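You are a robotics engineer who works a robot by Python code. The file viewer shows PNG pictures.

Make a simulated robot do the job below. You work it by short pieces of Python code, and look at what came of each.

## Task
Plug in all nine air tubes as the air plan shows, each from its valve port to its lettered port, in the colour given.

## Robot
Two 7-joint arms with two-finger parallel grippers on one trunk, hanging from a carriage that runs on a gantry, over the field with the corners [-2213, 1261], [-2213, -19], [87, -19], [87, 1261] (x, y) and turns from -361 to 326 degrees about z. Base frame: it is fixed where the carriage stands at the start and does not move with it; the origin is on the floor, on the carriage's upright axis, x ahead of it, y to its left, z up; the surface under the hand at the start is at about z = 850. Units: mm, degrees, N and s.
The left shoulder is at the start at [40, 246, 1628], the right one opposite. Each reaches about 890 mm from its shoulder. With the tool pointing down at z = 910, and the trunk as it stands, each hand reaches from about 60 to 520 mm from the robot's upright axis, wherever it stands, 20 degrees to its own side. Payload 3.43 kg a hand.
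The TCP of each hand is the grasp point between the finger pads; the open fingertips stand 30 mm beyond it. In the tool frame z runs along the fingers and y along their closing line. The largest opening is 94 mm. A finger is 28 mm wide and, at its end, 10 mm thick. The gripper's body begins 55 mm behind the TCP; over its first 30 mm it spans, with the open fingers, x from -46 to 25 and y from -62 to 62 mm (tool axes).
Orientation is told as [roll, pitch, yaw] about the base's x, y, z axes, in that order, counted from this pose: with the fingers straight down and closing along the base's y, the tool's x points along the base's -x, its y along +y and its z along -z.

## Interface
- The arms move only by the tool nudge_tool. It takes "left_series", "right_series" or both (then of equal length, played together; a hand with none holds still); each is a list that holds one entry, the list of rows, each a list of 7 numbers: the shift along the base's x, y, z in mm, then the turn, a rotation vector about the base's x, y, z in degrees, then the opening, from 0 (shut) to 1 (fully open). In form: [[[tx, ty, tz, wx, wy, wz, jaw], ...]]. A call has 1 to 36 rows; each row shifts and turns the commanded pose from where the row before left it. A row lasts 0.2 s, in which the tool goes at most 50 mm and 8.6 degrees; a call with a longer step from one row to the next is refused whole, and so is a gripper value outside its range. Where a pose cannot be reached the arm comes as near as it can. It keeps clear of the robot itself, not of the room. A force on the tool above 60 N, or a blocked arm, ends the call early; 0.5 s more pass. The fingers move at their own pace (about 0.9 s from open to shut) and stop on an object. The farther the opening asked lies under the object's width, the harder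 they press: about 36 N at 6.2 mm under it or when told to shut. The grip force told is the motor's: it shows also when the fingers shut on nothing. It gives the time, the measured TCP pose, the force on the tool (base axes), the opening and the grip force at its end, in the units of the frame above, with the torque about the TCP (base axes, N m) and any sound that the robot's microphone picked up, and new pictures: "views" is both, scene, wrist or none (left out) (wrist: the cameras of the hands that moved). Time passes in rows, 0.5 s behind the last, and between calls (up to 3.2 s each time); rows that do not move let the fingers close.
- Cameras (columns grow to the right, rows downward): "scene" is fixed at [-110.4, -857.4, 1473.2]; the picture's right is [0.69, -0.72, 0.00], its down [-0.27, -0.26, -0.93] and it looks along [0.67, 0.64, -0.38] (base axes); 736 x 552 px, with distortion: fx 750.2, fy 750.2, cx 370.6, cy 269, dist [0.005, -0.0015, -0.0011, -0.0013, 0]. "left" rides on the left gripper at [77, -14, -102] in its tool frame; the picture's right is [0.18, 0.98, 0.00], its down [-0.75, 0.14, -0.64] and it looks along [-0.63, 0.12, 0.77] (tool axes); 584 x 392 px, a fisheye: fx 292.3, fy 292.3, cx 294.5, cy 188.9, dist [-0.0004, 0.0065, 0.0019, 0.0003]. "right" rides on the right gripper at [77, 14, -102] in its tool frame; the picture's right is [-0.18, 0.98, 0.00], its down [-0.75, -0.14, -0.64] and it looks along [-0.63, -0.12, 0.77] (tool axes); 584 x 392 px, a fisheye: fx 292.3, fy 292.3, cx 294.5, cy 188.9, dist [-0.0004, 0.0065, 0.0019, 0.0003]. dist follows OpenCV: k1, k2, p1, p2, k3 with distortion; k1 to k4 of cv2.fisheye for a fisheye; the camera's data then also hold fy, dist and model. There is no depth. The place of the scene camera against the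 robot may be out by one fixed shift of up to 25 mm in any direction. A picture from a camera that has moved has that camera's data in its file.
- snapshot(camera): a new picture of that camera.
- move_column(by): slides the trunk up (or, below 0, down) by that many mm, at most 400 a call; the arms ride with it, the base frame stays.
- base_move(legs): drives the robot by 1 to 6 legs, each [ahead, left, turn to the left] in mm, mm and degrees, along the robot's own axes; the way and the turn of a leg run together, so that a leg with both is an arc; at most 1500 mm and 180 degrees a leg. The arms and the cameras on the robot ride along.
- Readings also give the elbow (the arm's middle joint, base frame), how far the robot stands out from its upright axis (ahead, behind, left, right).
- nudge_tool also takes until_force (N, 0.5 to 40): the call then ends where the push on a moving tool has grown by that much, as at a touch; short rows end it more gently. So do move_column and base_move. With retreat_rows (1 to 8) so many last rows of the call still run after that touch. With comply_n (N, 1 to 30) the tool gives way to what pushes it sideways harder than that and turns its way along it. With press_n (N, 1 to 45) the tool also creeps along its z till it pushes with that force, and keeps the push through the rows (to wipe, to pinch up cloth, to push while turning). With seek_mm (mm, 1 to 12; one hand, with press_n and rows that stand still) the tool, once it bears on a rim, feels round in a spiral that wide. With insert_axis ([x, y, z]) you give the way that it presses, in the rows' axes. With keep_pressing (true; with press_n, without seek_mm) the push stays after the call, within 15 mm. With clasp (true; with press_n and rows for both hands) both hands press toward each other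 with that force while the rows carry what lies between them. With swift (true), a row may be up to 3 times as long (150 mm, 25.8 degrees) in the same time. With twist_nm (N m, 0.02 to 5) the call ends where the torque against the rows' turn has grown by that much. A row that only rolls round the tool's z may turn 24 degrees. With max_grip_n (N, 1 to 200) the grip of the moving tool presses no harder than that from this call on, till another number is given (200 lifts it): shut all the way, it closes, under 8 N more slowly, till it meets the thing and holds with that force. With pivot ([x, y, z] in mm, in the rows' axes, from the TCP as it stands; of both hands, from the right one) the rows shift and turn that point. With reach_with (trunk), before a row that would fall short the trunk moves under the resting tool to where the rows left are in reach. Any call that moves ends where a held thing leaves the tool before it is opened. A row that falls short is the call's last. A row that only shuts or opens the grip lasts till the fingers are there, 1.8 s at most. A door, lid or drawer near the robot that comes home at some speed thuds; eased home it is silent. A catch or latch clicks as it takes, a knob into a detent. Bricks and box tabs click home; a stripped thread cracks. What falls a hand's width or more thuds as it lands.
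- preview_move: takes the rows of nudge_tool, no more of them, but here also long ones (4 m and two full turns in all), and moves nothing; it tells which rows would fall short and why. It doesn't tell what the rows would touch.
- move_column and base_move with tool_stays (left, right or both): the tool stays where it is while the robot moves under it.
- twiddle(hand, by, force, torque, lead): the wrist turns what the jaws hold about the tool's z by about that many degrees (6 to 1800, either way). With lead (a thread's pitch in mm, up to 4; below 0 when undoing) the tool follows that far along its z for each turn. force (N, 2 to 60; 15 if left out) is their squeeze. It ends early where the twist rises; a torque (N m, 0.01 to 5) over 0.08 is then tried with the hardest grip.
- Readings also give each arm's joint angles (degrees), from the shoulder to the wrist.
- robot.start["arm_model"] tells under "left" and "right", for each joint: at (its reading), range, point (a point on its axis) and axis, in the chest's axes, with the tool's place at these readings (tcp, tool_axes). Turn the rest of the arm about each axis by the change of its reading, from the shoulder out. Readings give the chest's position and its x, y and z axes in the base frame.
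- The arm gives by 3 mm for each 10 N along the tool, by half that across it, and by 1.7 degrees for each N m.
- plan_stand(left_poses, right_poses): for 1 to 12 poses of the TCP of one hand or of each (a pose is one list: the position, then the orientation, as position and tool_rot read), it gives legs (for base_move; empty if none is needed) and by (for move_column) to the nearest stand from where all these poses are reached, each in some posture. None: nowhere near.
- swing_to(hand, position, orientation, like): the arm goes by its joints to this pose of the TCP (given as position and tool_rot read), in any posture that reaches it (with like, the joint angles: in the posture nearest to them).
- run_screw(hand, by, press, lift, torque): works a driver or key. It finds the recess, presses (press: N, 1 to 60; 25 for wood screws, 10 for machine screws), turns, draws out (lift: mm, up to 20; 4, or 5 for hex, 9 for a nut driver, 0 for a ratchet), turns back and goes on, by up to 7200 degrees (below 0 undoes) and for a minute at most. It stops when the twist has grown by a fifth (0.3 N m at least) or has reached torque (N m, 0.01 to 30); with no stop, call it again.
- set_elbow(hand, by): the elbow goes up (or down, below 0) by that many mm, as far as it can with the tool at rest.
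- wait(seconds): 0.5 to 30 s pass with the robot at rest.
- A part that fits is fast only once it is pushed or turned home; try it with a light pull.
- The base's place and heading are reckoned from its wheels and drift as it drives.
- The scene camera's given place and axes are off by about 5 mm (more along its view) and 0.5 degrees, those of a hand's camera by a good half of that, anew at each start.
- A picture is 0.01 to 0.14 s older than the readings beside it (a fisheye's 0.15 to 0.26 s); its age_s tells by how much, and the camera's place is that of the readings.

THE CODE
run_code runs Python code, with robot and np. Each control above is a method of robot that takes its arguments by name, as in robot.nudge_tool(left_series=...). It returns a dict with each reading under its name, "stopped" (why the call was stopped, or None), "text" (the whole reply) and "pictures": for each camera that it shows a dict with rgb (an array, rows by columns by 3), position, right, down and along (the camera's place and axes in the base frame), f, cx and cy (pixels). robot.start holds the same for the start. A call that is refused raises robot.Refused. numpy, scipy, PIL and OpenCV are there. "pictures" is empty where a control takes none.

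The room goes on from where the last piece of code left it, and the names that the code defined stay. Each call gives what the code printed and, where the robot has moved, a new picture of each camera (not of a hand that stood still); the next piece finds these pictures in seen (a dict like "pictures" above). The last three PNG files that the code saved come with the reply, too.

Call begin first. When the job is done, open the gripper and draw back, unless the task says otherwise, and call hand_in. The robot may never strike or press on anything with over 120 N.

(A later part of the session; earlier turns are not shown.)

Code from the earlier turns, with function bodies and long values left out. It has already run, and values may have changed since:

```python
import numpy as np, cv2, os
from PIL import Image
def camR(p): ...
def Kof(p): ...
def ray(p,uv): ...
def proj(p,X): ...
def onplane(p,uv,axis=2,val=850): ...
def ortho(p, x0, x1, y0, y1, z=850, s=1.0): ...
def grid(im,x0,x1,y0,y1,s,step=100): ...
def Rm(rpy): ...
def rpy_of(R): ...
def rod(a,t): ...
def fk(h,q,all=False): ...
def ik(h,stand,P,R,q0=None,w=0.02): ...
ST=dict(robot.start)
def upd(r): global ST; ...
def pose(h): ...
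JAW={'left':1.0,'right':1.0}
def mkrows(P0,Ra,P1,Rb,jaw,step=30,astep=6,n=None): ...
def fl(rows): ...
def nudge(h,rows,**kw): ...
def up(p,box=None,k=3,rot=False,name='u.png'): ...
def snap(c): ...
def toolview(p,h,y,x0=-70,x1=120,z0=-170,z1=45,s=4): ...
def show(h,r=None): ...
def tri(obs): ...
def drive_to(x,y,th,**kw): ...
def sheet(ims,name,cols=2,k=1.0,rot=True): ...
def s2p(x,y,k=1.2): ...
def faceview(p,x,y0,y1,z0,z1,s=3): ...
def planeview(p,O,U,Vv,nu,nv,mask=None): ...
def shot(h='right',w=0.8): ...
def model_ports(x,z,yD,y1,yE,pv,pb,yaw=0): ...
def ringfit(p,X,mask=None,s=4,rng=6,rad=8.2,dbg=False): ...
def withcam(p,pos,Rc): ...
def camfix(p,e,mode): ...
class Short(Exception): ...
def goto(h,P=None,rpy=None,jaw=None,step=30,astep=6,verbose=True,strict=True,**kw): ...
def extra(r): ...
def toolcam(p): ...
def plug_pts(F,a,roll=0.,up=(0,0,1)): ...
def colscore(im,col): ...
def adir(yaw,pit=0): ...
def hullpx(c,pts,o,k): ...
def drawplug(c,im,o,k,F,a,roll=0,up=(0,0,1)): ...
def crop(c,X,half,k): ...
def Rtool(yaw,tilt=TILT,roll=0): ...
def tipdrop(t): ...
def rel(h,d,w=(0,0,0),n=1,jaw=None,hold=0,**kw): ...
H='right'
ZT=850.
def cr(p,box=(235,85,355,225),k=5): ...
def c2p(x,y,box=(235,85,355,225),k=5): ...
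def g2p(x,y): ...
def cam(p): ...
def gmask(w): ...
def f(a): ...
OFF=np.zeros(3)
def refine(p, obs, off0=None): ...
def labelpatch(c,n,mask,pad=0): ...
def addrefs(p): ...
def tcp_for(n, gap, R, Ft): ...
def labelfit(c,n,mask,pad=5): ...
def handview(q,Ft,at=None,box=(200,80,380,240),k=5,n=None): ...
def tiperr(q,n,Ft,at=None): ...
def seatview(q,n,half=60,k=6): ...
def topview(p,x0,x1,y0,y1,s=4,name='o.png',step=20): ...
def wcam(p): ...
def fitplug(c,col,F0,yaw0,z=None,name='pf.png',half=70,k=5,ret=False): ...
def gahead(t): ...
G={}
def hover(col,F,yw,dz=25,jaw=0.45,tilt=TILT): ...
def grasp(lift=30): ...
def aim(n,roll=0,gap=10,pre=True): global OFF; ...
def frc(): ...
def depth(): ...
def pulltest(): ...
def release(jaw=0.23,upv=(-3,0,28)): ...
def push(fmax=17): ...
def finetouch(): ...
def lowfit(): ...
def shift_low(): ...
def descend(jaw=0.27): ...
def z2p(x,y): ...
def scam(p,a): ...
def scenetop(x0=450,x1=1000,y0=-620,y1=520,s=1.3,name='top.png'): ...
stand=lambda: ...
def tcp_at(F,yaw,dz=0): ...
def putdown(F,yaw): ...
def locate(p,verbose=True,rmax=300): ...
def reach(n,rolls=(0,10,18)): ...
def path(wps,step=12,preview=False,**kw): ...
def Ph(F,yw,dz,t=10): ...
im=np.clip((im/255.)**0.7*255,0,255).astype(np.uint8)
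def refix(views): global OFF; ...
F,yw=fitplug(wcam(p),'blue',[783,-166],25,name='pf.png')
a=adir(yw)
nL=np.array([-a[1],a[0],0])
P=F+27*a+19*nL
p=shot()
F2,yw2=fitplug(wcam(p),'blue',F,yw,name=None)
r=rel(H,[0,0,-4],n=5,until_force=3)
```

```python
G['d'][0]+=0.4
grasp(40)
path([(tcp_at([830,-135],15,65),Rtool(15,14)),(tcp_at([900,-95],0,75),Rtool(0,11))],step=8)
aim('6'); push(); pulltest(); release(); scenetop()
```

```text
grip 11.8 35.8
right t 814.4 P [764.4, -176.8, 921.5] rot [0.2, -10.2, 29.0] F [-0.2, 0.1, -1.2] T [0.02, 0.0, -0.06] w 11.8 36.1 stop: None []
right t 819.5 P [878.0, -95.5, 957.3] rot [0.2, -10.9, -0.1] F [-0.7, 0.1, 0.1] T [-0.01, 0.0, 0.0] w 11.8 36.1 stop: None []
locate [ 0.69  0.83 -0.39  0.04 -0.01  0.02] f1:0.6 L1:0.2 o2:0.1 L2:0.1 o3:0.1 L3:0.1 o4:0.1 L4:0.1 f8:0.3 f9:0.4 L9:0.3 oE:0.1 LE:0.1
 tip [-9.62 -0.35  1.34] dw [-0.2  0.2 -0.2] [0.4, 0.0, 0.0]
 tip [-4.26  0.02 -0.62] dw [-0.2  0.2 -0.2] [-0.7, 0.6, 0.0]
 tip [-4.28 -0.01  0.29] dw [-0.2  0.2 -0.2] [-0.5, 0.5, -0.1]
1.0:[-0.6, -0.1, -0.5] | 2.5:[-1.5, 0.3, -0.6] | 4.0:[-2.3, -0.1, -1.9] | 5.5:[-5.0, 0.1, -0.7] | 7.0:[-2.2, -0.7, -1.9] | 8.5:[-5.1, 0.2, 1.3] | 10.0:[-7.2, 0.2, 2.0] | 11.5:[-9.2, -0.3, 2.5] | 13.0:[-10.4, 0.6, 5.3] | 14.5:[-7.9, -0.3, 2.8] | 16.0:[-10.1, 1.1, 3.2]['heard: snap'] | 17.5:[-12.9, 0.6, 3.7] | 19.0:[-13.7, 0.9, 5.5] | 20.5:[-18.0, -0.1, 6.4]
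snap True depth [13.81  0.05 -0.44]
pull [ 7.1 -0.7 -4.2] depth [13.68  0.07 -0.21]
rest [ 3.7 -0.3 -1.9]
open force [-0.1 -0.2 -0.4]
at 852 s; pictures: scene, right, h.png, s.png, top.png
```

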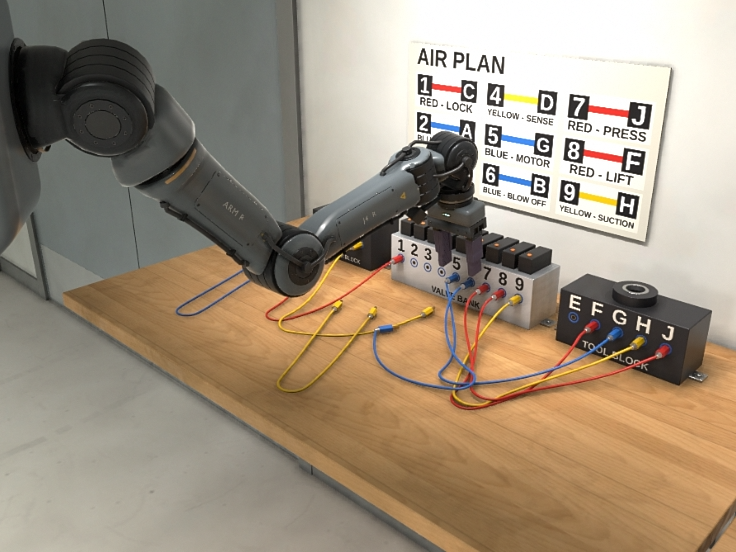

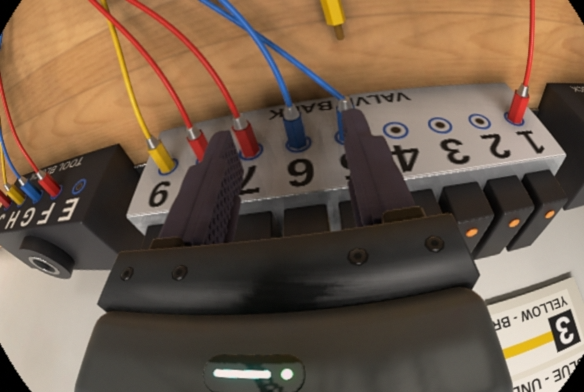

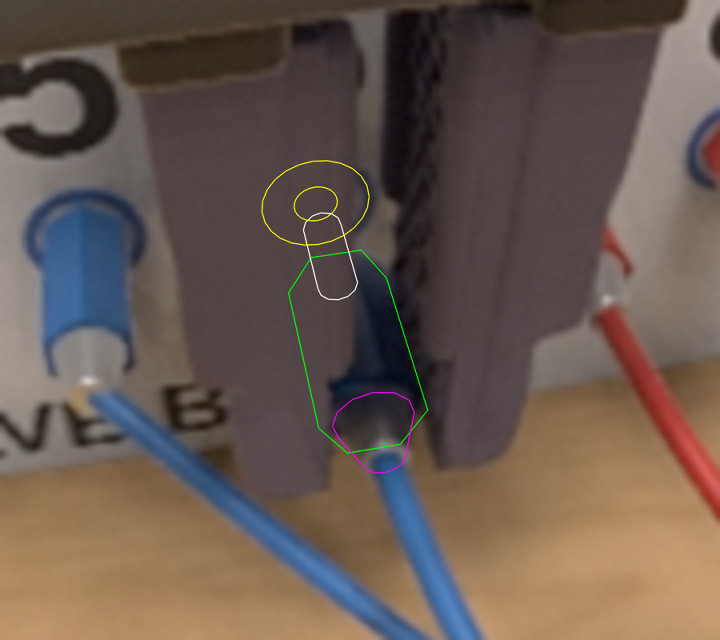

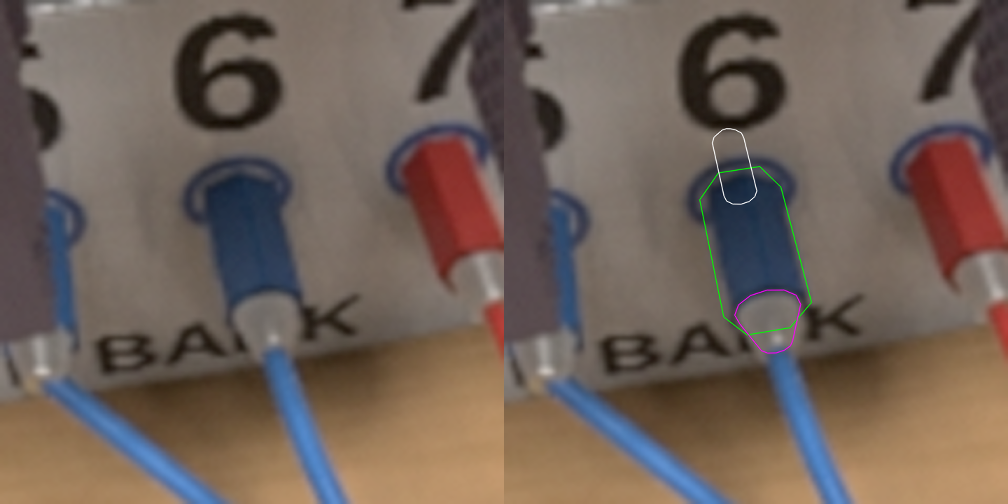

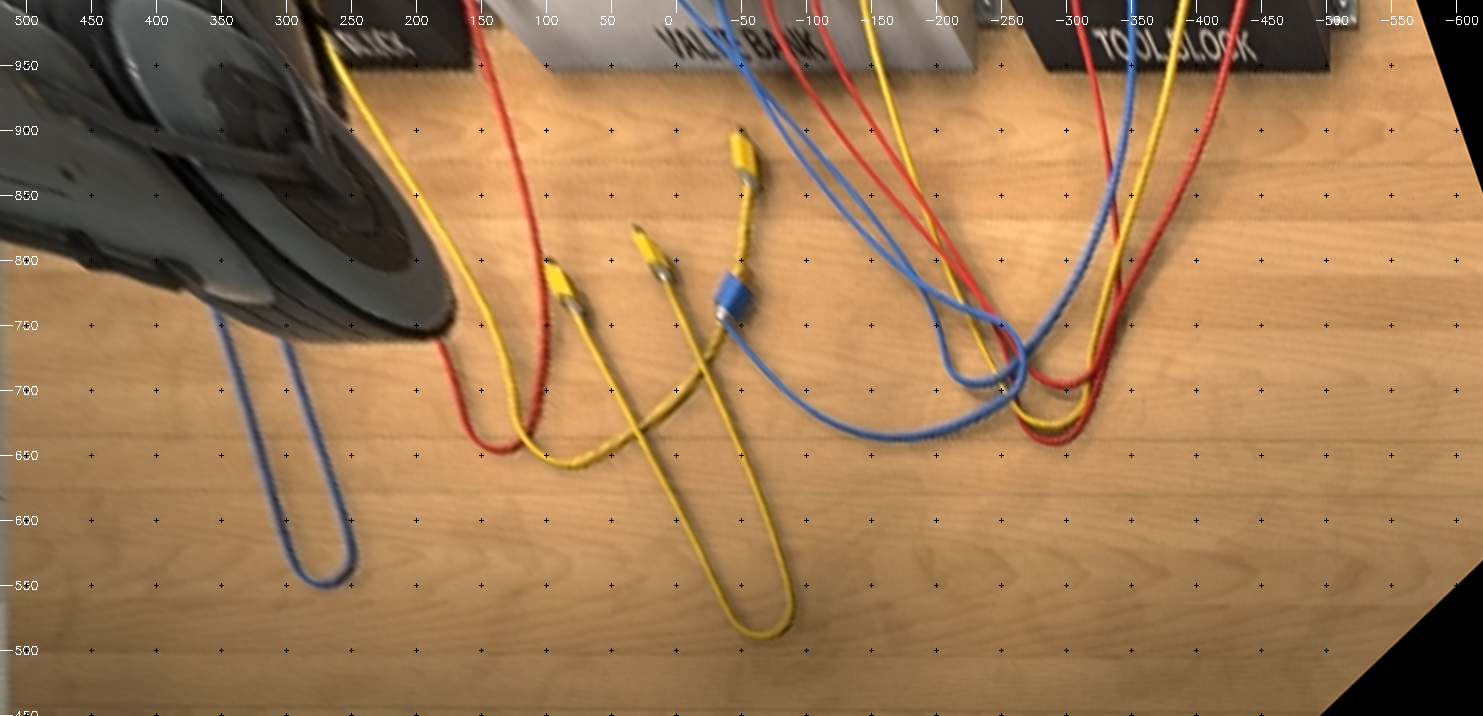

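```python
path([(np.array([820,-60,965.])-OFF,Rtool(-10,18)),(np.array([745,-35,930.])-OFF,Rtool(-15,14))],step=20)
rel(H,[0,0,0],jaw=1.0); p=shot(); print(ST['right_joint angles'])
topview(p,680,900,-160,120)
F,yw=fitplug(wcam(p),'blue',[785,-47],-20,name='pf.png'); print(F,yw)
```

```text
right t 854.6 P [746.1, -35.1, 928.2] rot [0.3, -14.0, -15.1] F [-0.6, 0.3, -0.6] T [0.0, -0.01, -0.01] w 55.8 0.1 stop: None []
[-5.9, 12.1, 39.6, 110.6, 27.0, -103.0, 6.6]
[783.1022665  -50.49104214 856.        ] -30.705146970649714
at 856 s; pictures: scene, right, o.png, pf.png
```

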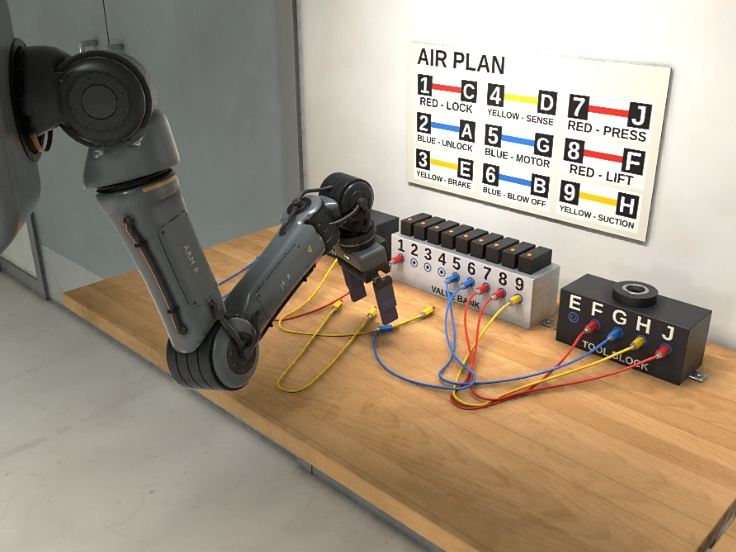

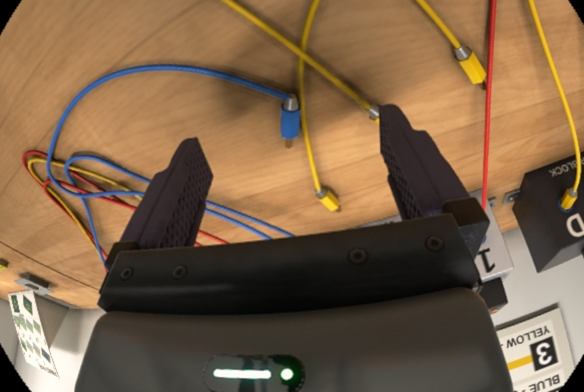

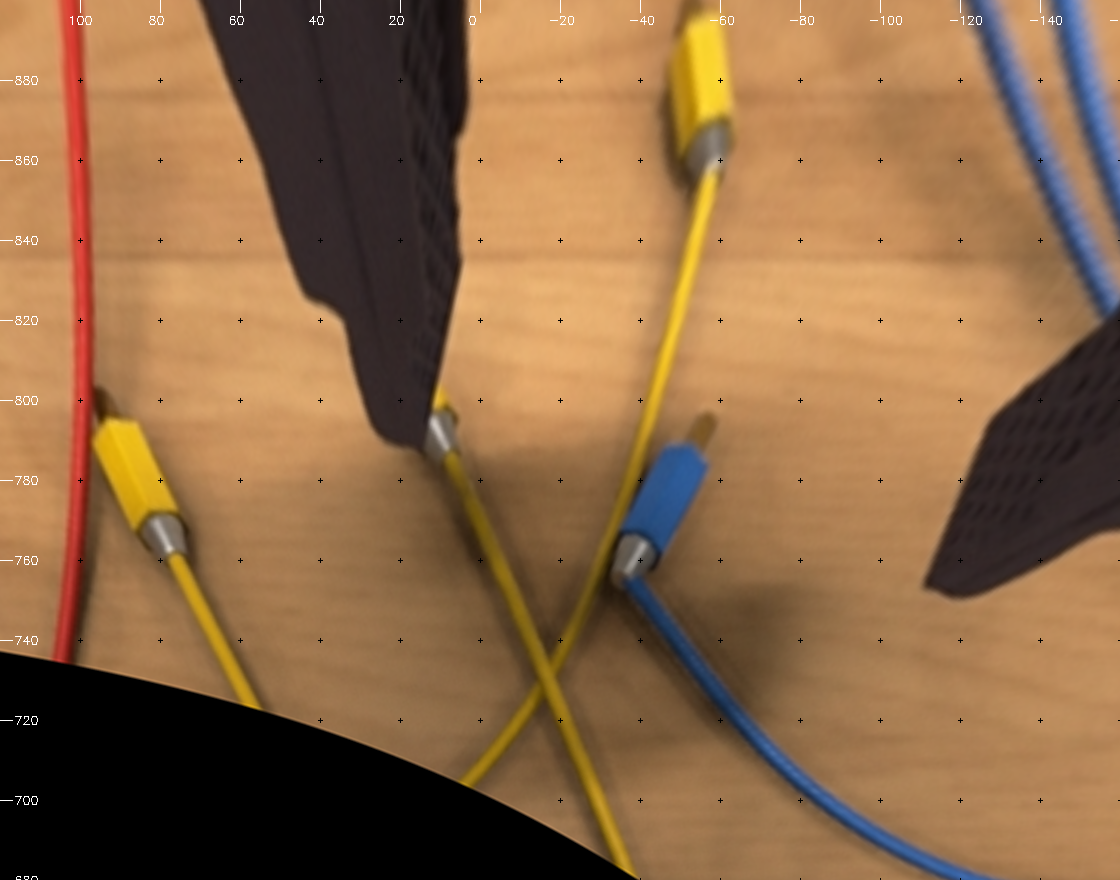

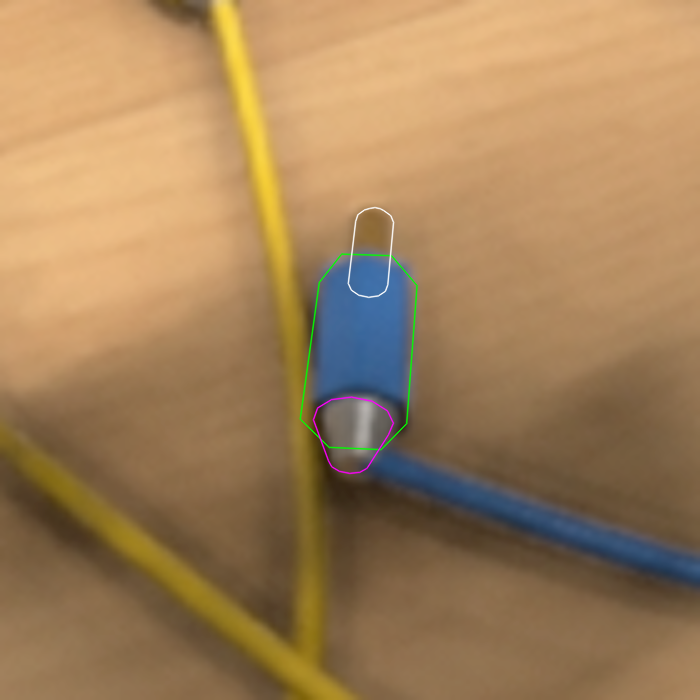

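```python
TP=np.array([712,-71,853.]); ty=42.; tt=9.
def Pt(Q,yaw,dz):
    P=np.r_[Q[:2],0]+2*adir(yaw); P[2]=ZT+tipdrop(tt)+dz; return P-OFF
wps=[(Pt(TP,ty,25),Rtool(ty,tt))]
path(wps+[(Pt(TP,ty,0),Rtool(ty,tt)),(Pt([640,-180],55,10),Rtool(55,tt)),(Pt([550,-330],75,10),Rtool(75,tt))],preview=True)
JAW[H]=0.25; path(wps,step=12); p=shot(); print(ST['right_joint angles'])
im=grid(ortho(wcam(p),660,800,-140,0,853,6),660,800,-140,0,6,10)
for sg in(-1,1):
    pts=np.array([(p['P']+OFF+p['R']@[x,sg*y,30])[:2] for x,y in((14,11.7),(14,21.7),(-14,21.7),(-14,11.7))])
    cv2.polylines(im,[np.c_[(0-pts[:,1])*6,(800-pts[:,0])*6].astype(np.int32)],True,(0,255,0),1)
Image.fromarray(im).save('o.png')
```

```text
right hand would fall short: row 4, 5, 6, 7, 8 (row 4: the arm would meet the robot's body; short by 6.0 mm and 7.0 degrees; another posture of the arm reaches the last pose; with reach_with the robot looks for a place from which the rows are in reach)
right t 858.5 P [735.0, -47.7, 922.0] rot [-0.6, -12.4, 6.3] F [-0.5, 0.3, 0.3] T [0.01, -0.02, 0.01] w 22.9 0.0 stop: None ["right hand out of reach, approached as far as the arm can: row 6 (row 6: the arm would meet the robot's body; short by 4.0 mm and 5.0 degrees)"]
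Traceback (most recent call last):
  File "code93", line 7, in <module>
    JAW[H]=0.25; path(wps,step=12); p=shot(); print(ST['right_joint angles'])
                 ~~~~^^^^^^^^^^^^^
  File "code64", line 10, in path
    if r['stopped'] or 'out of reach' in r['text']: show(H); raise Short('path')
                                                             ^^^^^^^^^^^^^^^^^^^
Short: path
at 859 s; pictures: scene, right
```

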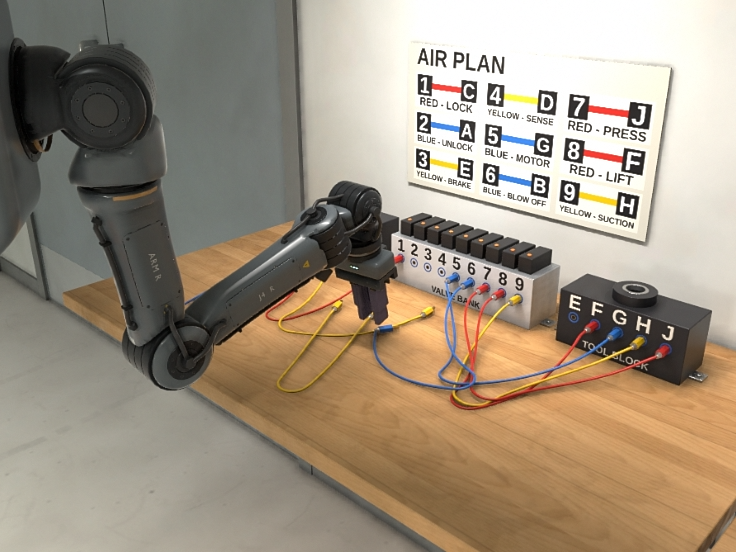

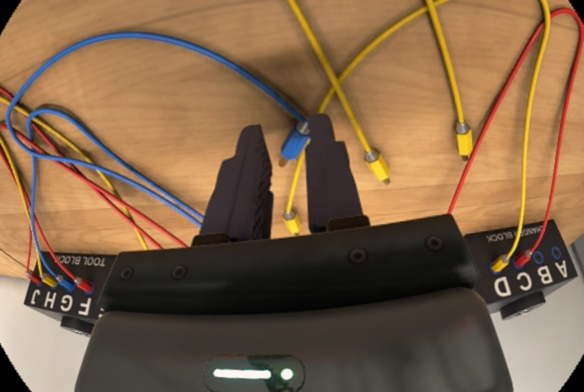

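```python
r=upd(robot.move_column(by=80)); show(H); print(ST['chest position'])
wps=[(np.array([735,-48,925.]),Rtool(6,12.4)),(Pt(TP,ty,25),Rtool(ty,tt))]
path(wps+[(Pt(TP,ty,0),Rtool(ty,tt)),(Pt([640,-180],55,10),Rtool(55,tt)),(Pt([550,-330],75,10),Rtool(75,tt))],preview=True)
```

```text
right t 859.5 P [735.3, -47.4, 937.0] rot [-0.6, -12.4, 6.3] F [0.8, 0.0, 0.2] T [0.02, 0.02, 0.0] w 22.9 0.1 stop: the arm was blocked (arm near the robot's body); the commanded pose is now the measured one ['stops so far: 1', "stopped: the arm was blocked (arm near the robot's body); the commanded pose is now the measured one"]
[81.5, 60.5, 1338.1]
every row is in reach
at 860 s; pictures: scene, right, left
```

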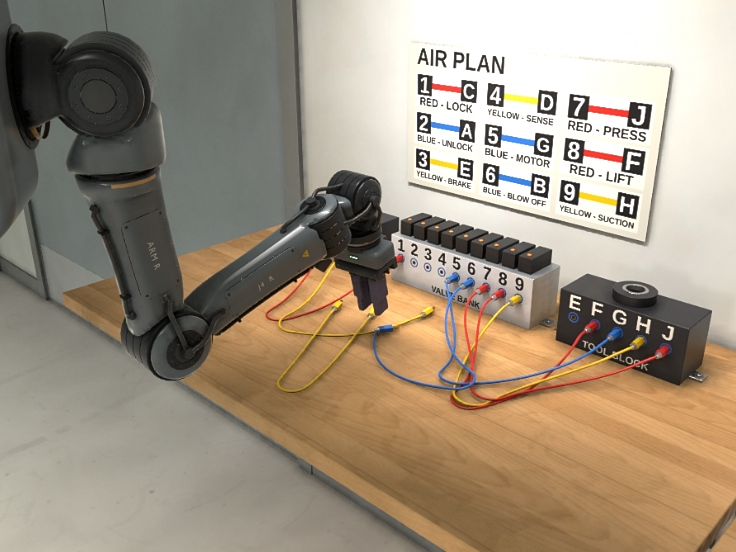

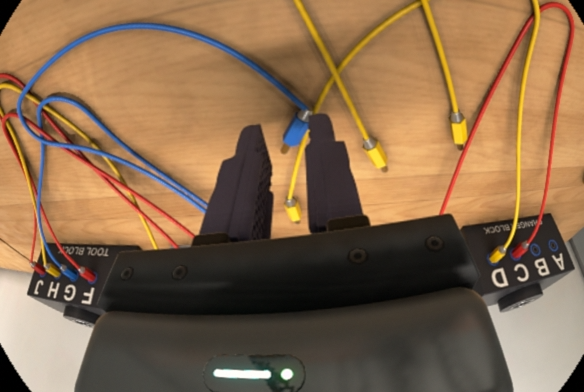

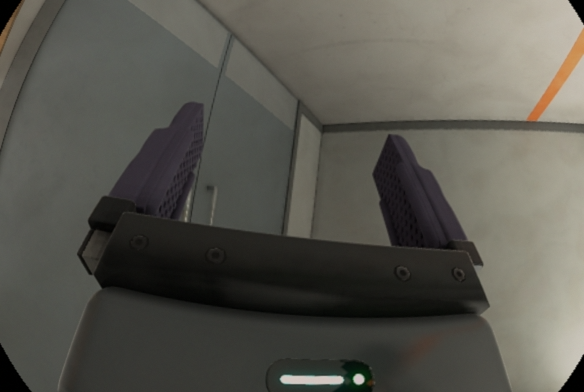

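```python
goto(H,[755,-48,935],Rtool(6,22),step=10,astep=3)
r=upd(robot.move_column(by=64)); show(H); print(ST['chest position'])
wps=[(np.array([730,-60,925.]),Rtool(25,15)),(Pt(TP,ty,25),Rtool(ty,tt))]
path(wps+[(Pt(TP,ty,0),Rtool(ty,tt)),(Pt([640,-180],55,10),Rtool(55,tt)),(Pt([550,-330],75,10),Rtool(75,tt))],preview=True)
```

```text
right t 860.8 P [754.8, -46.9, 936.3] rot [0.2, -21.8, 6.2] F [0.1, -0.5, 1.0] T [0.01, -0.01, 0.02] w 22.9 0.2 stop: None ['stops so far: 1']
right t 862.1 P [753.8, -48.6, 1000.1] rot [0.0, -21.7, 6.2] F [0.3, -0.1, 0.3] T [-0.03, -0.04, -0.02] w 22.9 0.1 stop: None ['stops so far: 1']
[81.7, 60.6, 1400.7]
every row is in reach
at 862 s; pictures: scene, right, left
```

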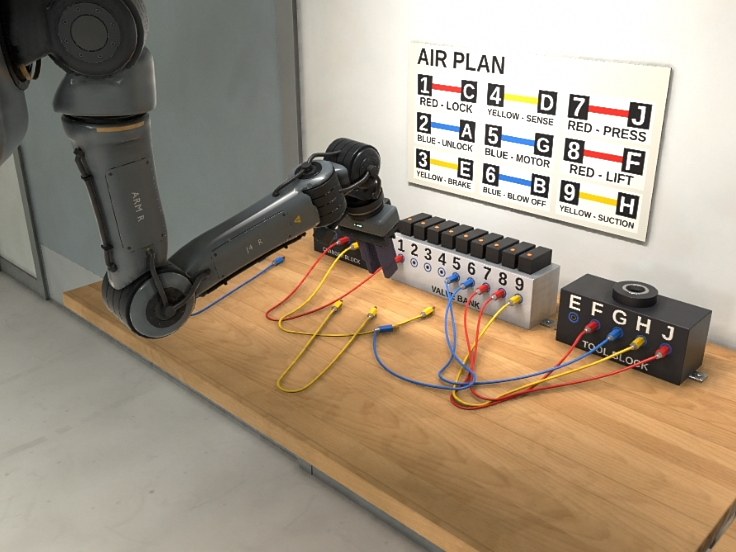

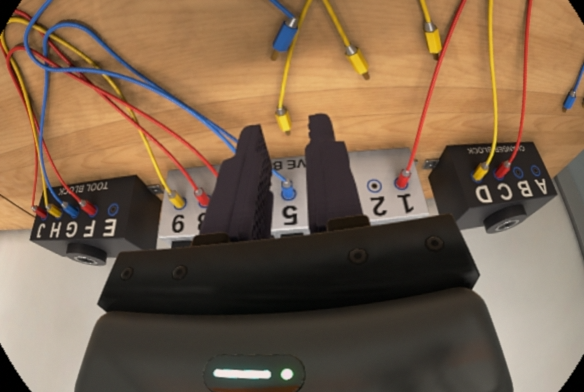

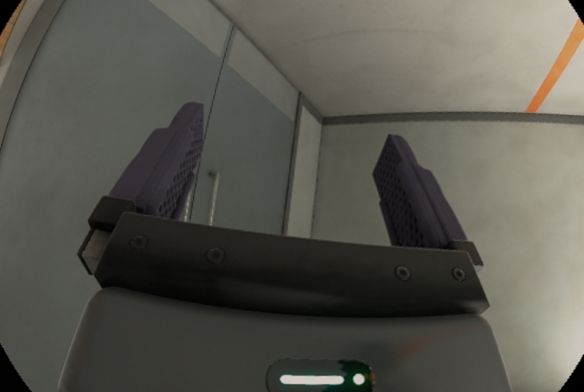

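```python
def extra(r):
    return [l for l in r['text'].split('\n') if not any(l.startswith(k) for k in ('time_s','left_','right_','trunk travel','robot x','stands out','chest ','stops so far')) and 'joints allow' not in l]
path(wps,step=12); p=shot(); print(ST['right_joint angles'])
def footprint(p,x0,x1,y0,y1,s=6,z=853,name='o.png'):
    im=grid(ortho(wcam(p),x0,x1,y0,y1,z,s),x0,x1,y0,y1,s,10); w=p['w']/2
    for sg in(-1,1):
        pts=np.array([(p['P']+OFF+p['R']@[x,sg*y,30])[:2] for x,y in((14,w),(14,w+11),(-14,w+11),(-14,w))])
        cv2.polylines(im,[np.c_[(y1-pts[:,1])*s,(x1-pts[:,0])*s].astype(np.int32)],True,(0,255,0),1)
    Image.fromarray(im).save(name)
footprint(p,660,800,-140,0)
```

```text
right t 864.7 P [713.4, -68.8, 906.6] rot [-0.1, -9.3, 41.6] F [-0.1, -0.1, 0.1] T [0.02, -0.02, -0.03] w 22.9 0.0 stop: None []
[8.8, -4.4, 73.8, 100.5, -22.3, -94.4, -38.2]
at 865 s; pictures: scene, right, o.png
```

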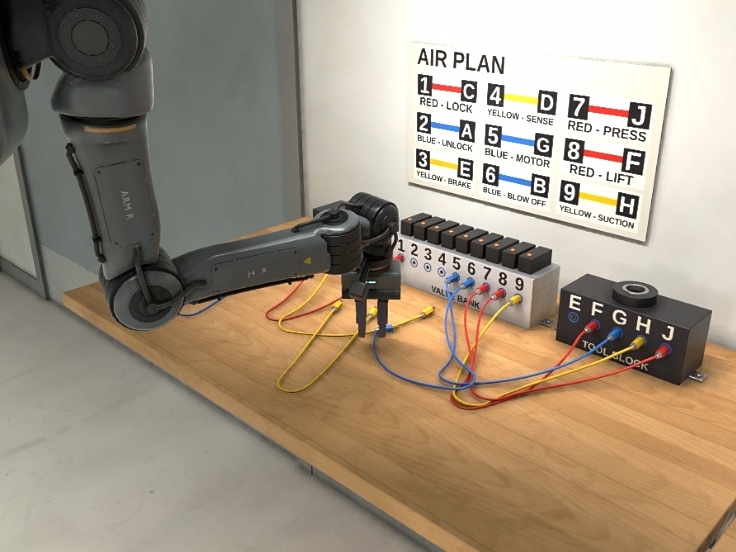

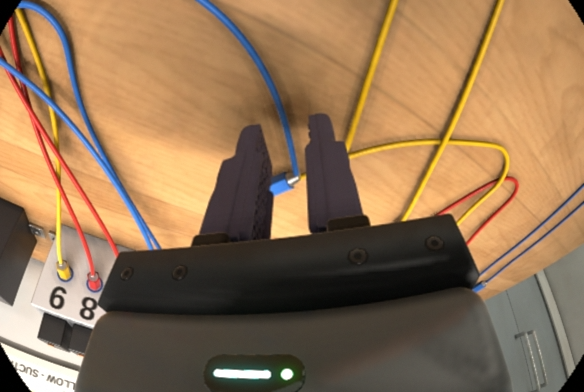

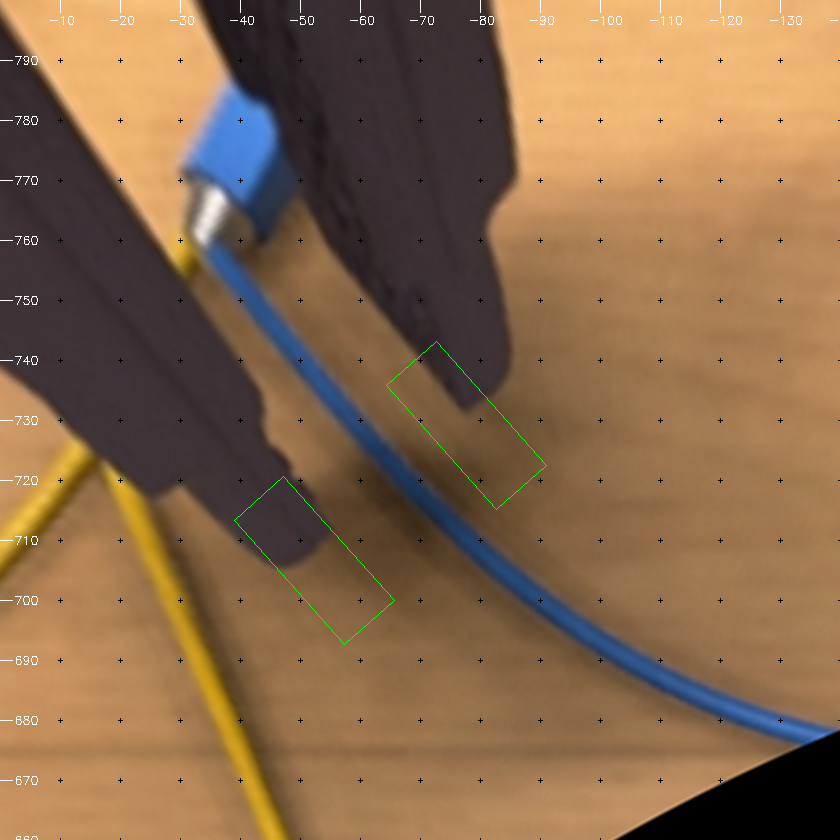

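```python
rel(H,np.r_[-2*np.array([-np.sin(np.radians(ty)),np.cos(np.radians(ty))]),-17],n=3); r=rel(H,[0,0,-11],n=9,until_force=3); show(H)
assert r['stopped'] and ST['right_position'][2]<884.5
rel(H,[0,0,0.3]); rel(H,[0,0,0],jaw=0.0,max_grip_n=10); rel(H,[0,0,0],hold=3); show(H)
assert 1<ST['right_grip_width']<6
path([(Pt([690,-100],45,3),Rtool(45,tt)),(Pt([640,-180],55,3),Rtool(55,tt))],step=8); p=shot()
```

```text
right t 868.7 P [714.8, -69.9, 881.8] rot [-0.1, -9.3, 41.6] F [0.2, 0.2, 0.8] T [-0.03, -0.02, -0.01] w 22.9 0.0 stop: stopped in row 9 (right hand): the force on the tool changed by as much as was asked; the commanded pose now lies on the row's line, as far along as the tool got ["stopped in row 9 (right hand): the force on the tool changed by as much as was asked; the commanded pose now lies on the row's line, as far along as the tool got"]
right t 872.1 P [714.6, -69.8, 881.9] rot [-0.1, -9.3, 42.0] F [-0.3, 0.4, -0.6] T [0.02, 0.02, -0.01] w 3.9 12.0 stop: None []
right t 876.1 P [641.6, -176.6, 883.6] rot [-0.2, -8.7, 55.0] F [0.3, 0.2, 0.0] T [0.0, 0.0, 0.0] w 3.9 11.7 stop: None []
at 877 s; pictures: scene, right
```

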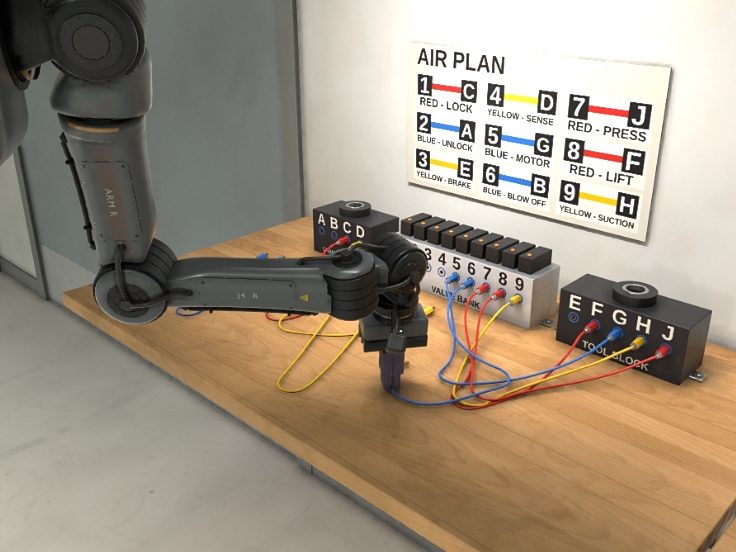

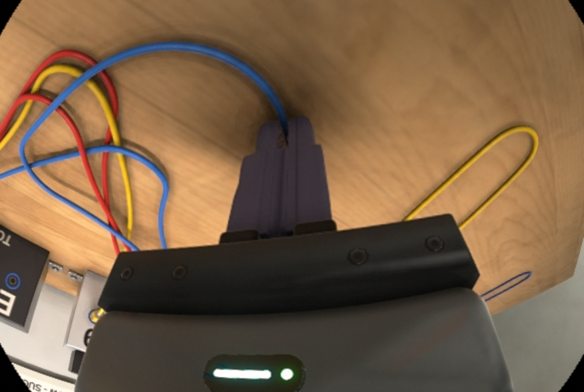

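```python
path([(Pt([550,-330],75,3),Rtool(75,tt))],step=8)
rel(H,[0,0,-1.5]); rel(H,[0,0,0],jaw=0.3,max_grip_n=200); rel(H,[0,0,0],hold=3); rel(H,[0,0,45],n=4)
path([(np.array([700,-150,975.]),Rtool(40,22)),(np.array([780,10,945.]),Rtool(25,15))],step=25)
rel(H,[0,0,0],jaw=0.8); p=shot(); scenetop()
```

```text
right t 881.9 P [550.7, -329.0, 884.2] rot [0.1, -9.3, 74.7] F [-0.7, 0.8, 0.0] T [0.02, 0.01, -0.03] w 3.9 12.5 stop: None []
right t 889.3 P [780.6, 9.8, 942.6] rot [0.1, -14.7, 25.0] F [-0.1, 0.4, 0.7] T [0.0, 0.0, 0.01] w 28.7 0.1 stop: None []
at 891 s; pictures: scene, right, top.png
```

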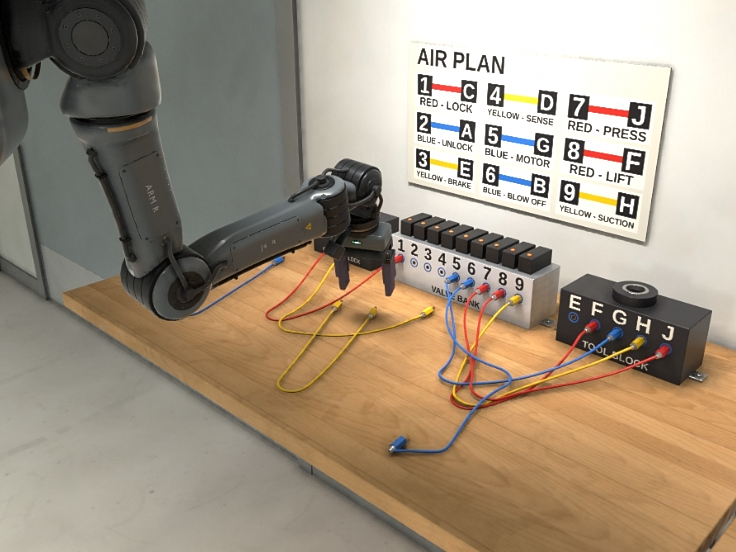

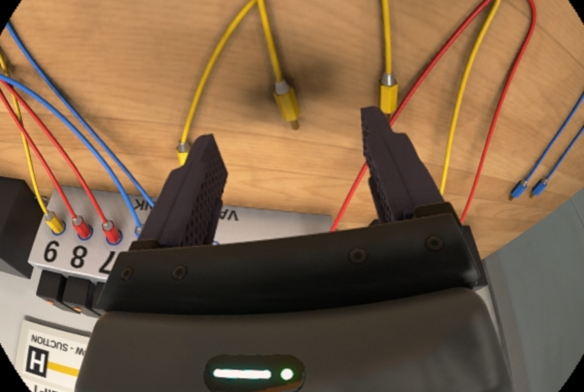

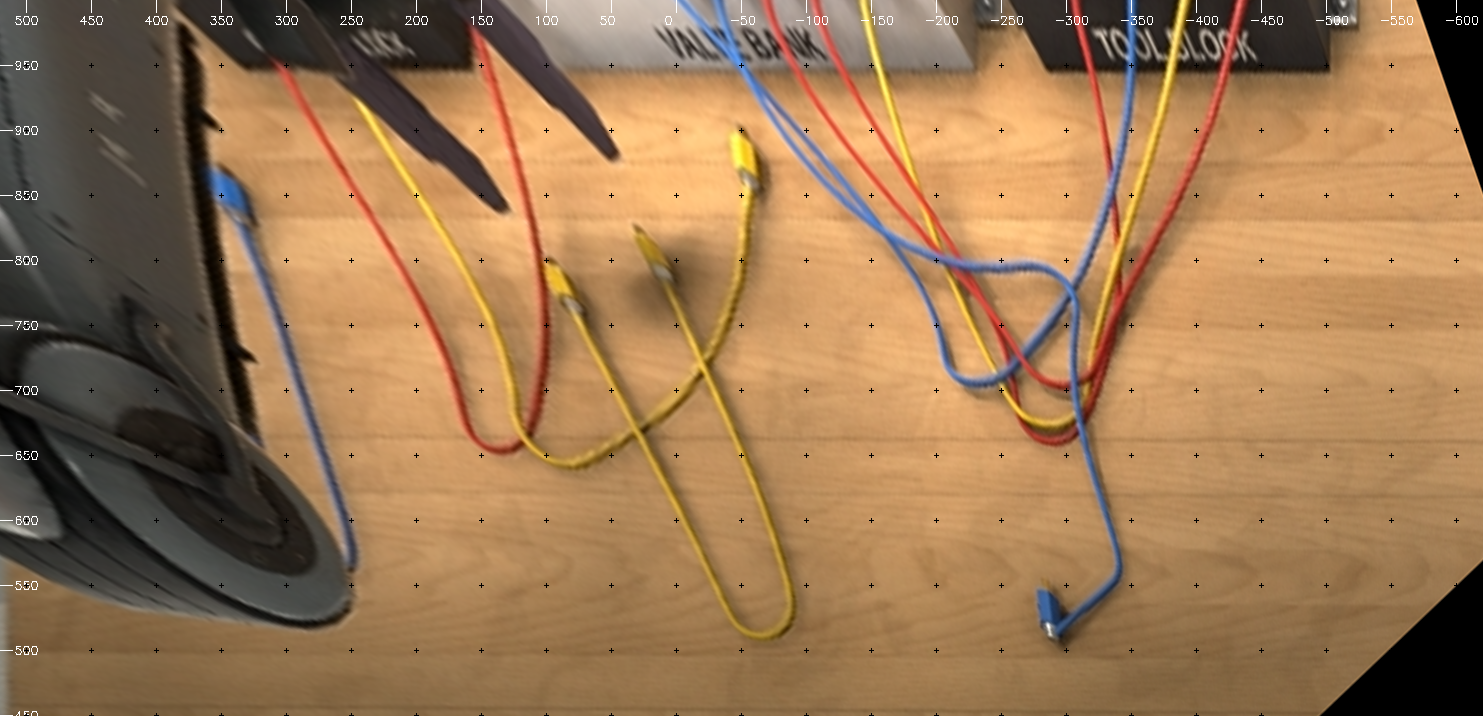

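```python
F,yw=fitplug(wcam(p),'yellow',[814,23],26,name=None); print(F,yw)
goto(H,[810,15,1020],Rtool(25,20),step=20)
r=upd(robot.move_column(by=-78)); show(H); print(ST['chest position'])
hover('yellow',F,yw); descend()
```

```text
[814.93552711  23.22353565 856.        ] 29.209750084583952
right t 892.6 P [809.7, 14.9, 1021.2] rot [-0.3, -20.1, 25.2] F [0.5, 0.9, -0.1] T [0.01, -0.02, 0.05] w 75.5 0.1 stop: None []
right t 894.1 P [810.3, 14.4, 943.5] rot [-0.3, -20.2, 25.2] F [0.6, 0.0, -0.8] T [0.01, -0.05, 0.02] w 75.5 0.1 stop: None []
[83.0, 61.0, 1322.6]
right t 895.3 P [794.5, 13.2, 907.1] rot [0.3, -10.2, 29.2] F [-0.3, 0.6, 0.1] T [0.02, 0.03, -0.04] w 42.5 0.1 stop: None []
hover fit [814.7  23.5 856. ] 30.4 [13.5, 6.6, 55.6, 96.2, -11.3, -100.8, -19.0]
mid fit [815.   23.1 856. ] 31.1 corr [-0.2  0.4  0. ]
table at 850.0 by picture 849.9 [-0.1, 0.3, 0.7]
low fit rel [ 20.7   0.8 -26. ] 4.1
table at 850.8 by picture 849.8 [0.2, -0.8, 1.2]
low fit rel [ 22.   -0.5 -26. ] 1.8
at 906 s; pictures: scene, right, left, c.png
```

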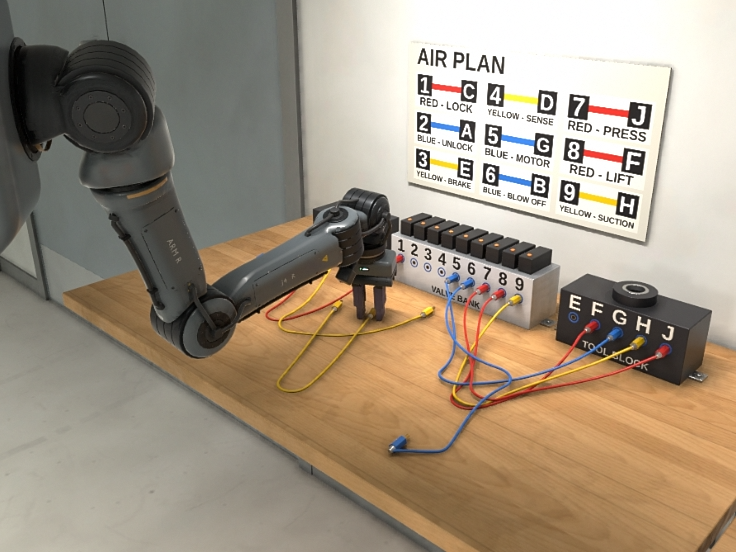

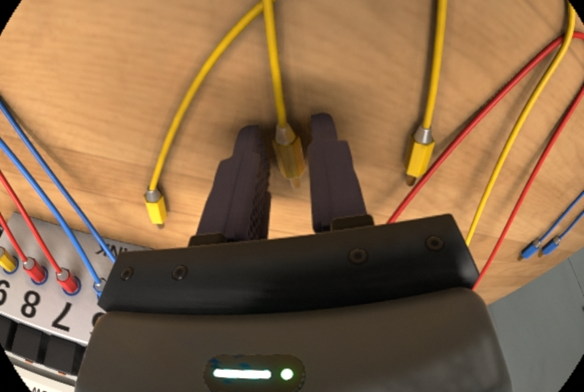

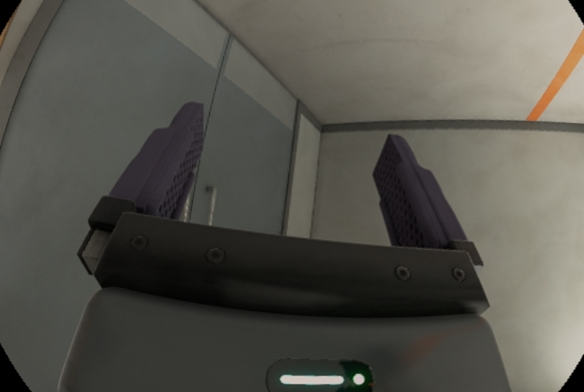

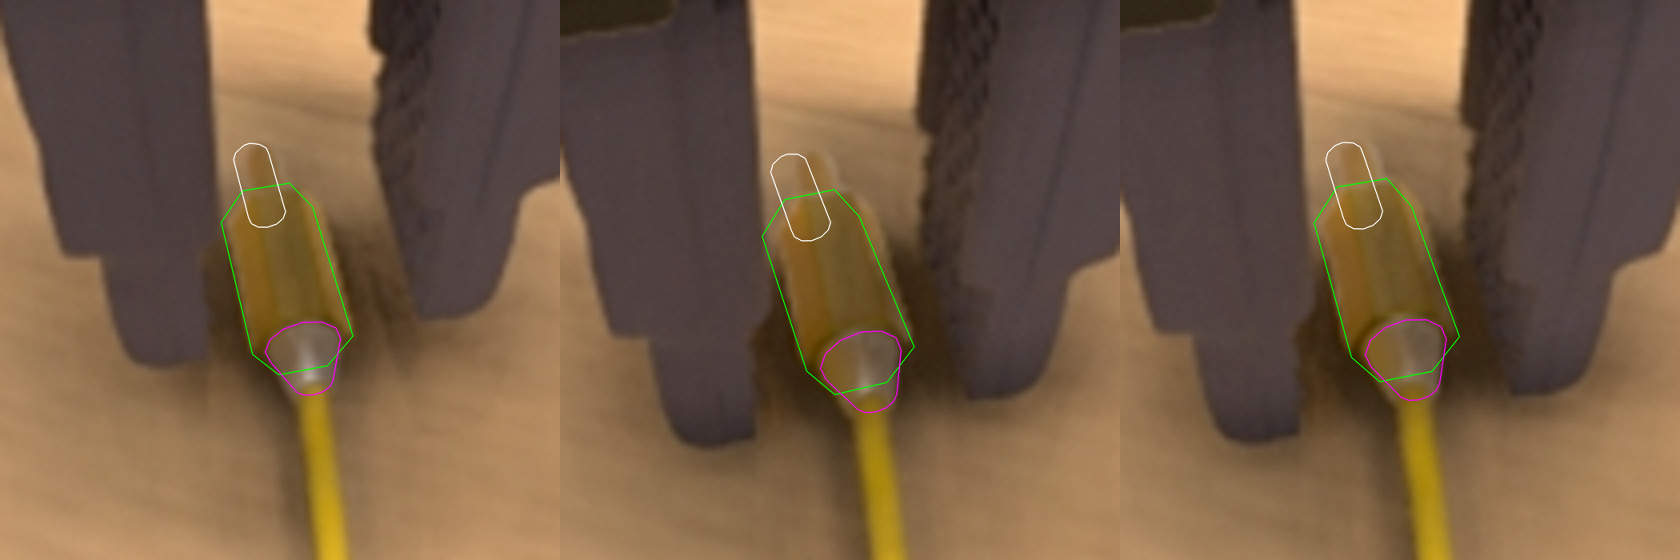

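```python
grasp(40); reach('E',(0,-8))
wps=[(tcp_at([805,-10],20,90),Rtool(20,24)),(tcp_at([790,-170],-15,110),Rtool(-15,27)),(tcp_at([830,-300],-25,110),Rtool(-25,22)),(tcp_at([900,-308],0,80),Rtool(0,11))]
path(wps,preview=True); path(wps,step=10); p=shot(); scenetop()
```

```text
grip 12.7 36.1
right t 908.4 P [794.7, 14.3, 922.2] rot [-0.3, -9.8, 30.2] F [1.0, -0.2, -0.4] T [-0.03, -0.02, 0.0] w 12.7 36.2 stop: None []
E 0 [ 17.  53.  74.  35.  -1. -81. -25.] 0.0
E -8 [ 14.  49.  67.  42.   1. -80. -21.] 0.0
every row is in reach
right t 918.6 P [878.4, -309.4, 960.8] rot [0.0, -11.1, 0.4] F [0.3, -0.6, -0.8] T [0.04, 0.02, 0.01] w 12.7 35.8 stop: None []
at 919 s; pictures: scene, right, h.png, top.png
```

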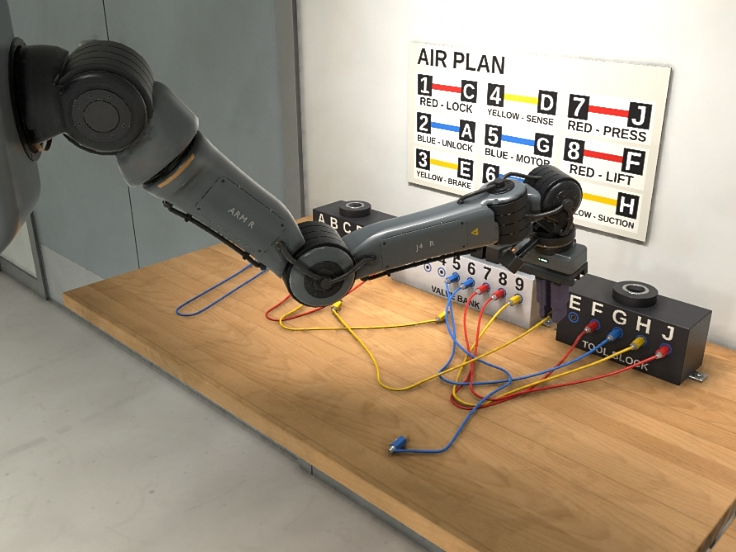

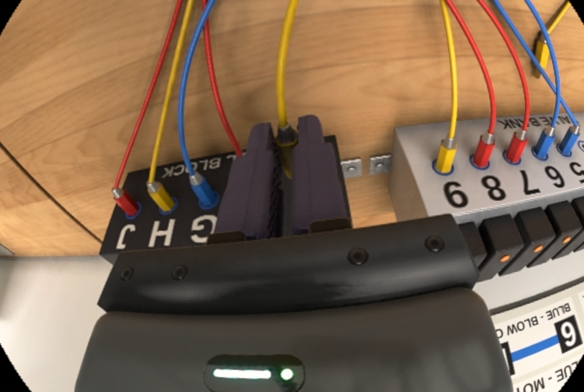

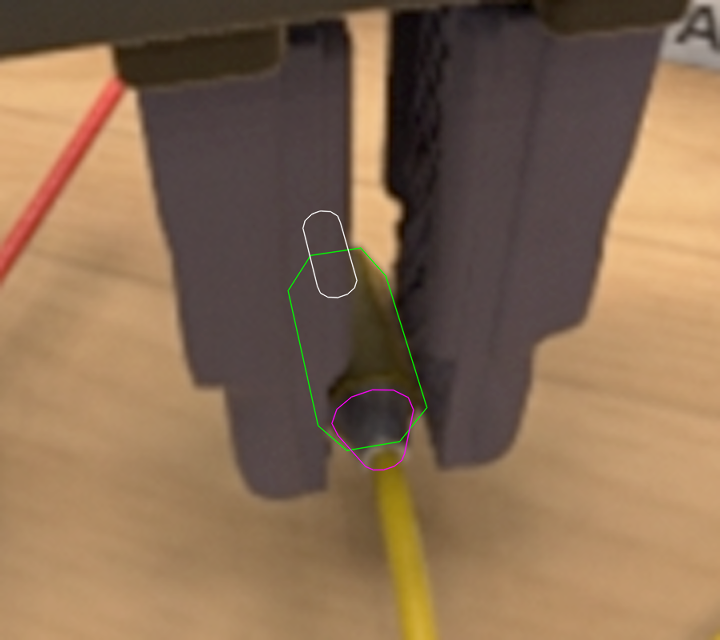

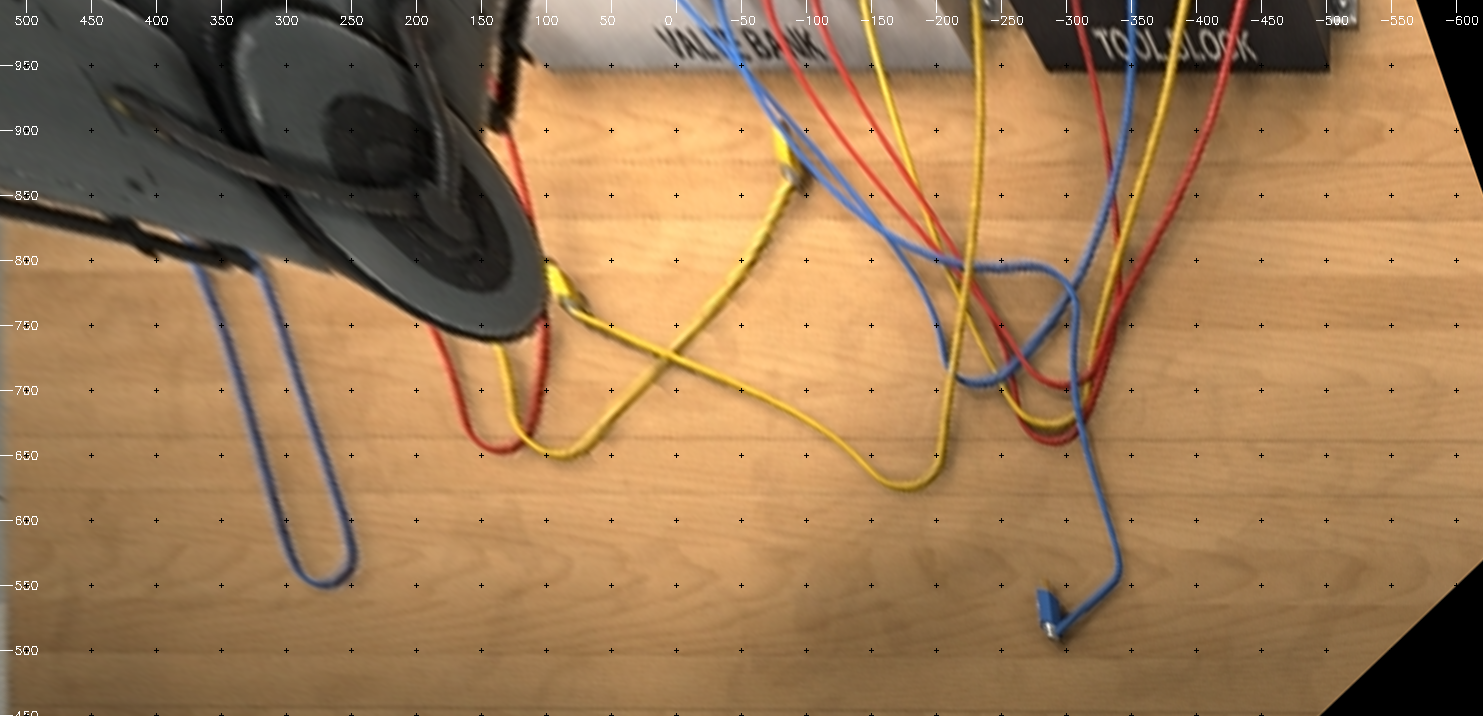

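```python
import inspect
aim('E')
```

```text
locate [ 0.12  0.12 -0.66  0.05  0.03  0.11] f7:0.4 L7:0.2 f8:0.2 L8:0.3 f9:0.1 L9:0.2 fH:0.4 LH:0.3 fJ:0.4 LJ:0.3
 tip [-9.36  0.11 -0.28] dw [ 0. -0.  0.] [1.5, 0.0, -0.9]
 tip [-4.36  0.05  0.37] dw [ 0.1 -0.   0. ] [0.0, -0.9, 0.6]
 tip [-3.73 -0.62 -0.74] dw [ 0.1 -0.   0. ] [-0.9, -0.5, 1.0]
 tip [-3.76  0.83  0.17] dw [ 0.1 -0.   0. ] [0.2, -0.2, -0.6]
at 927 s; pictures: scene, right, h.png
```

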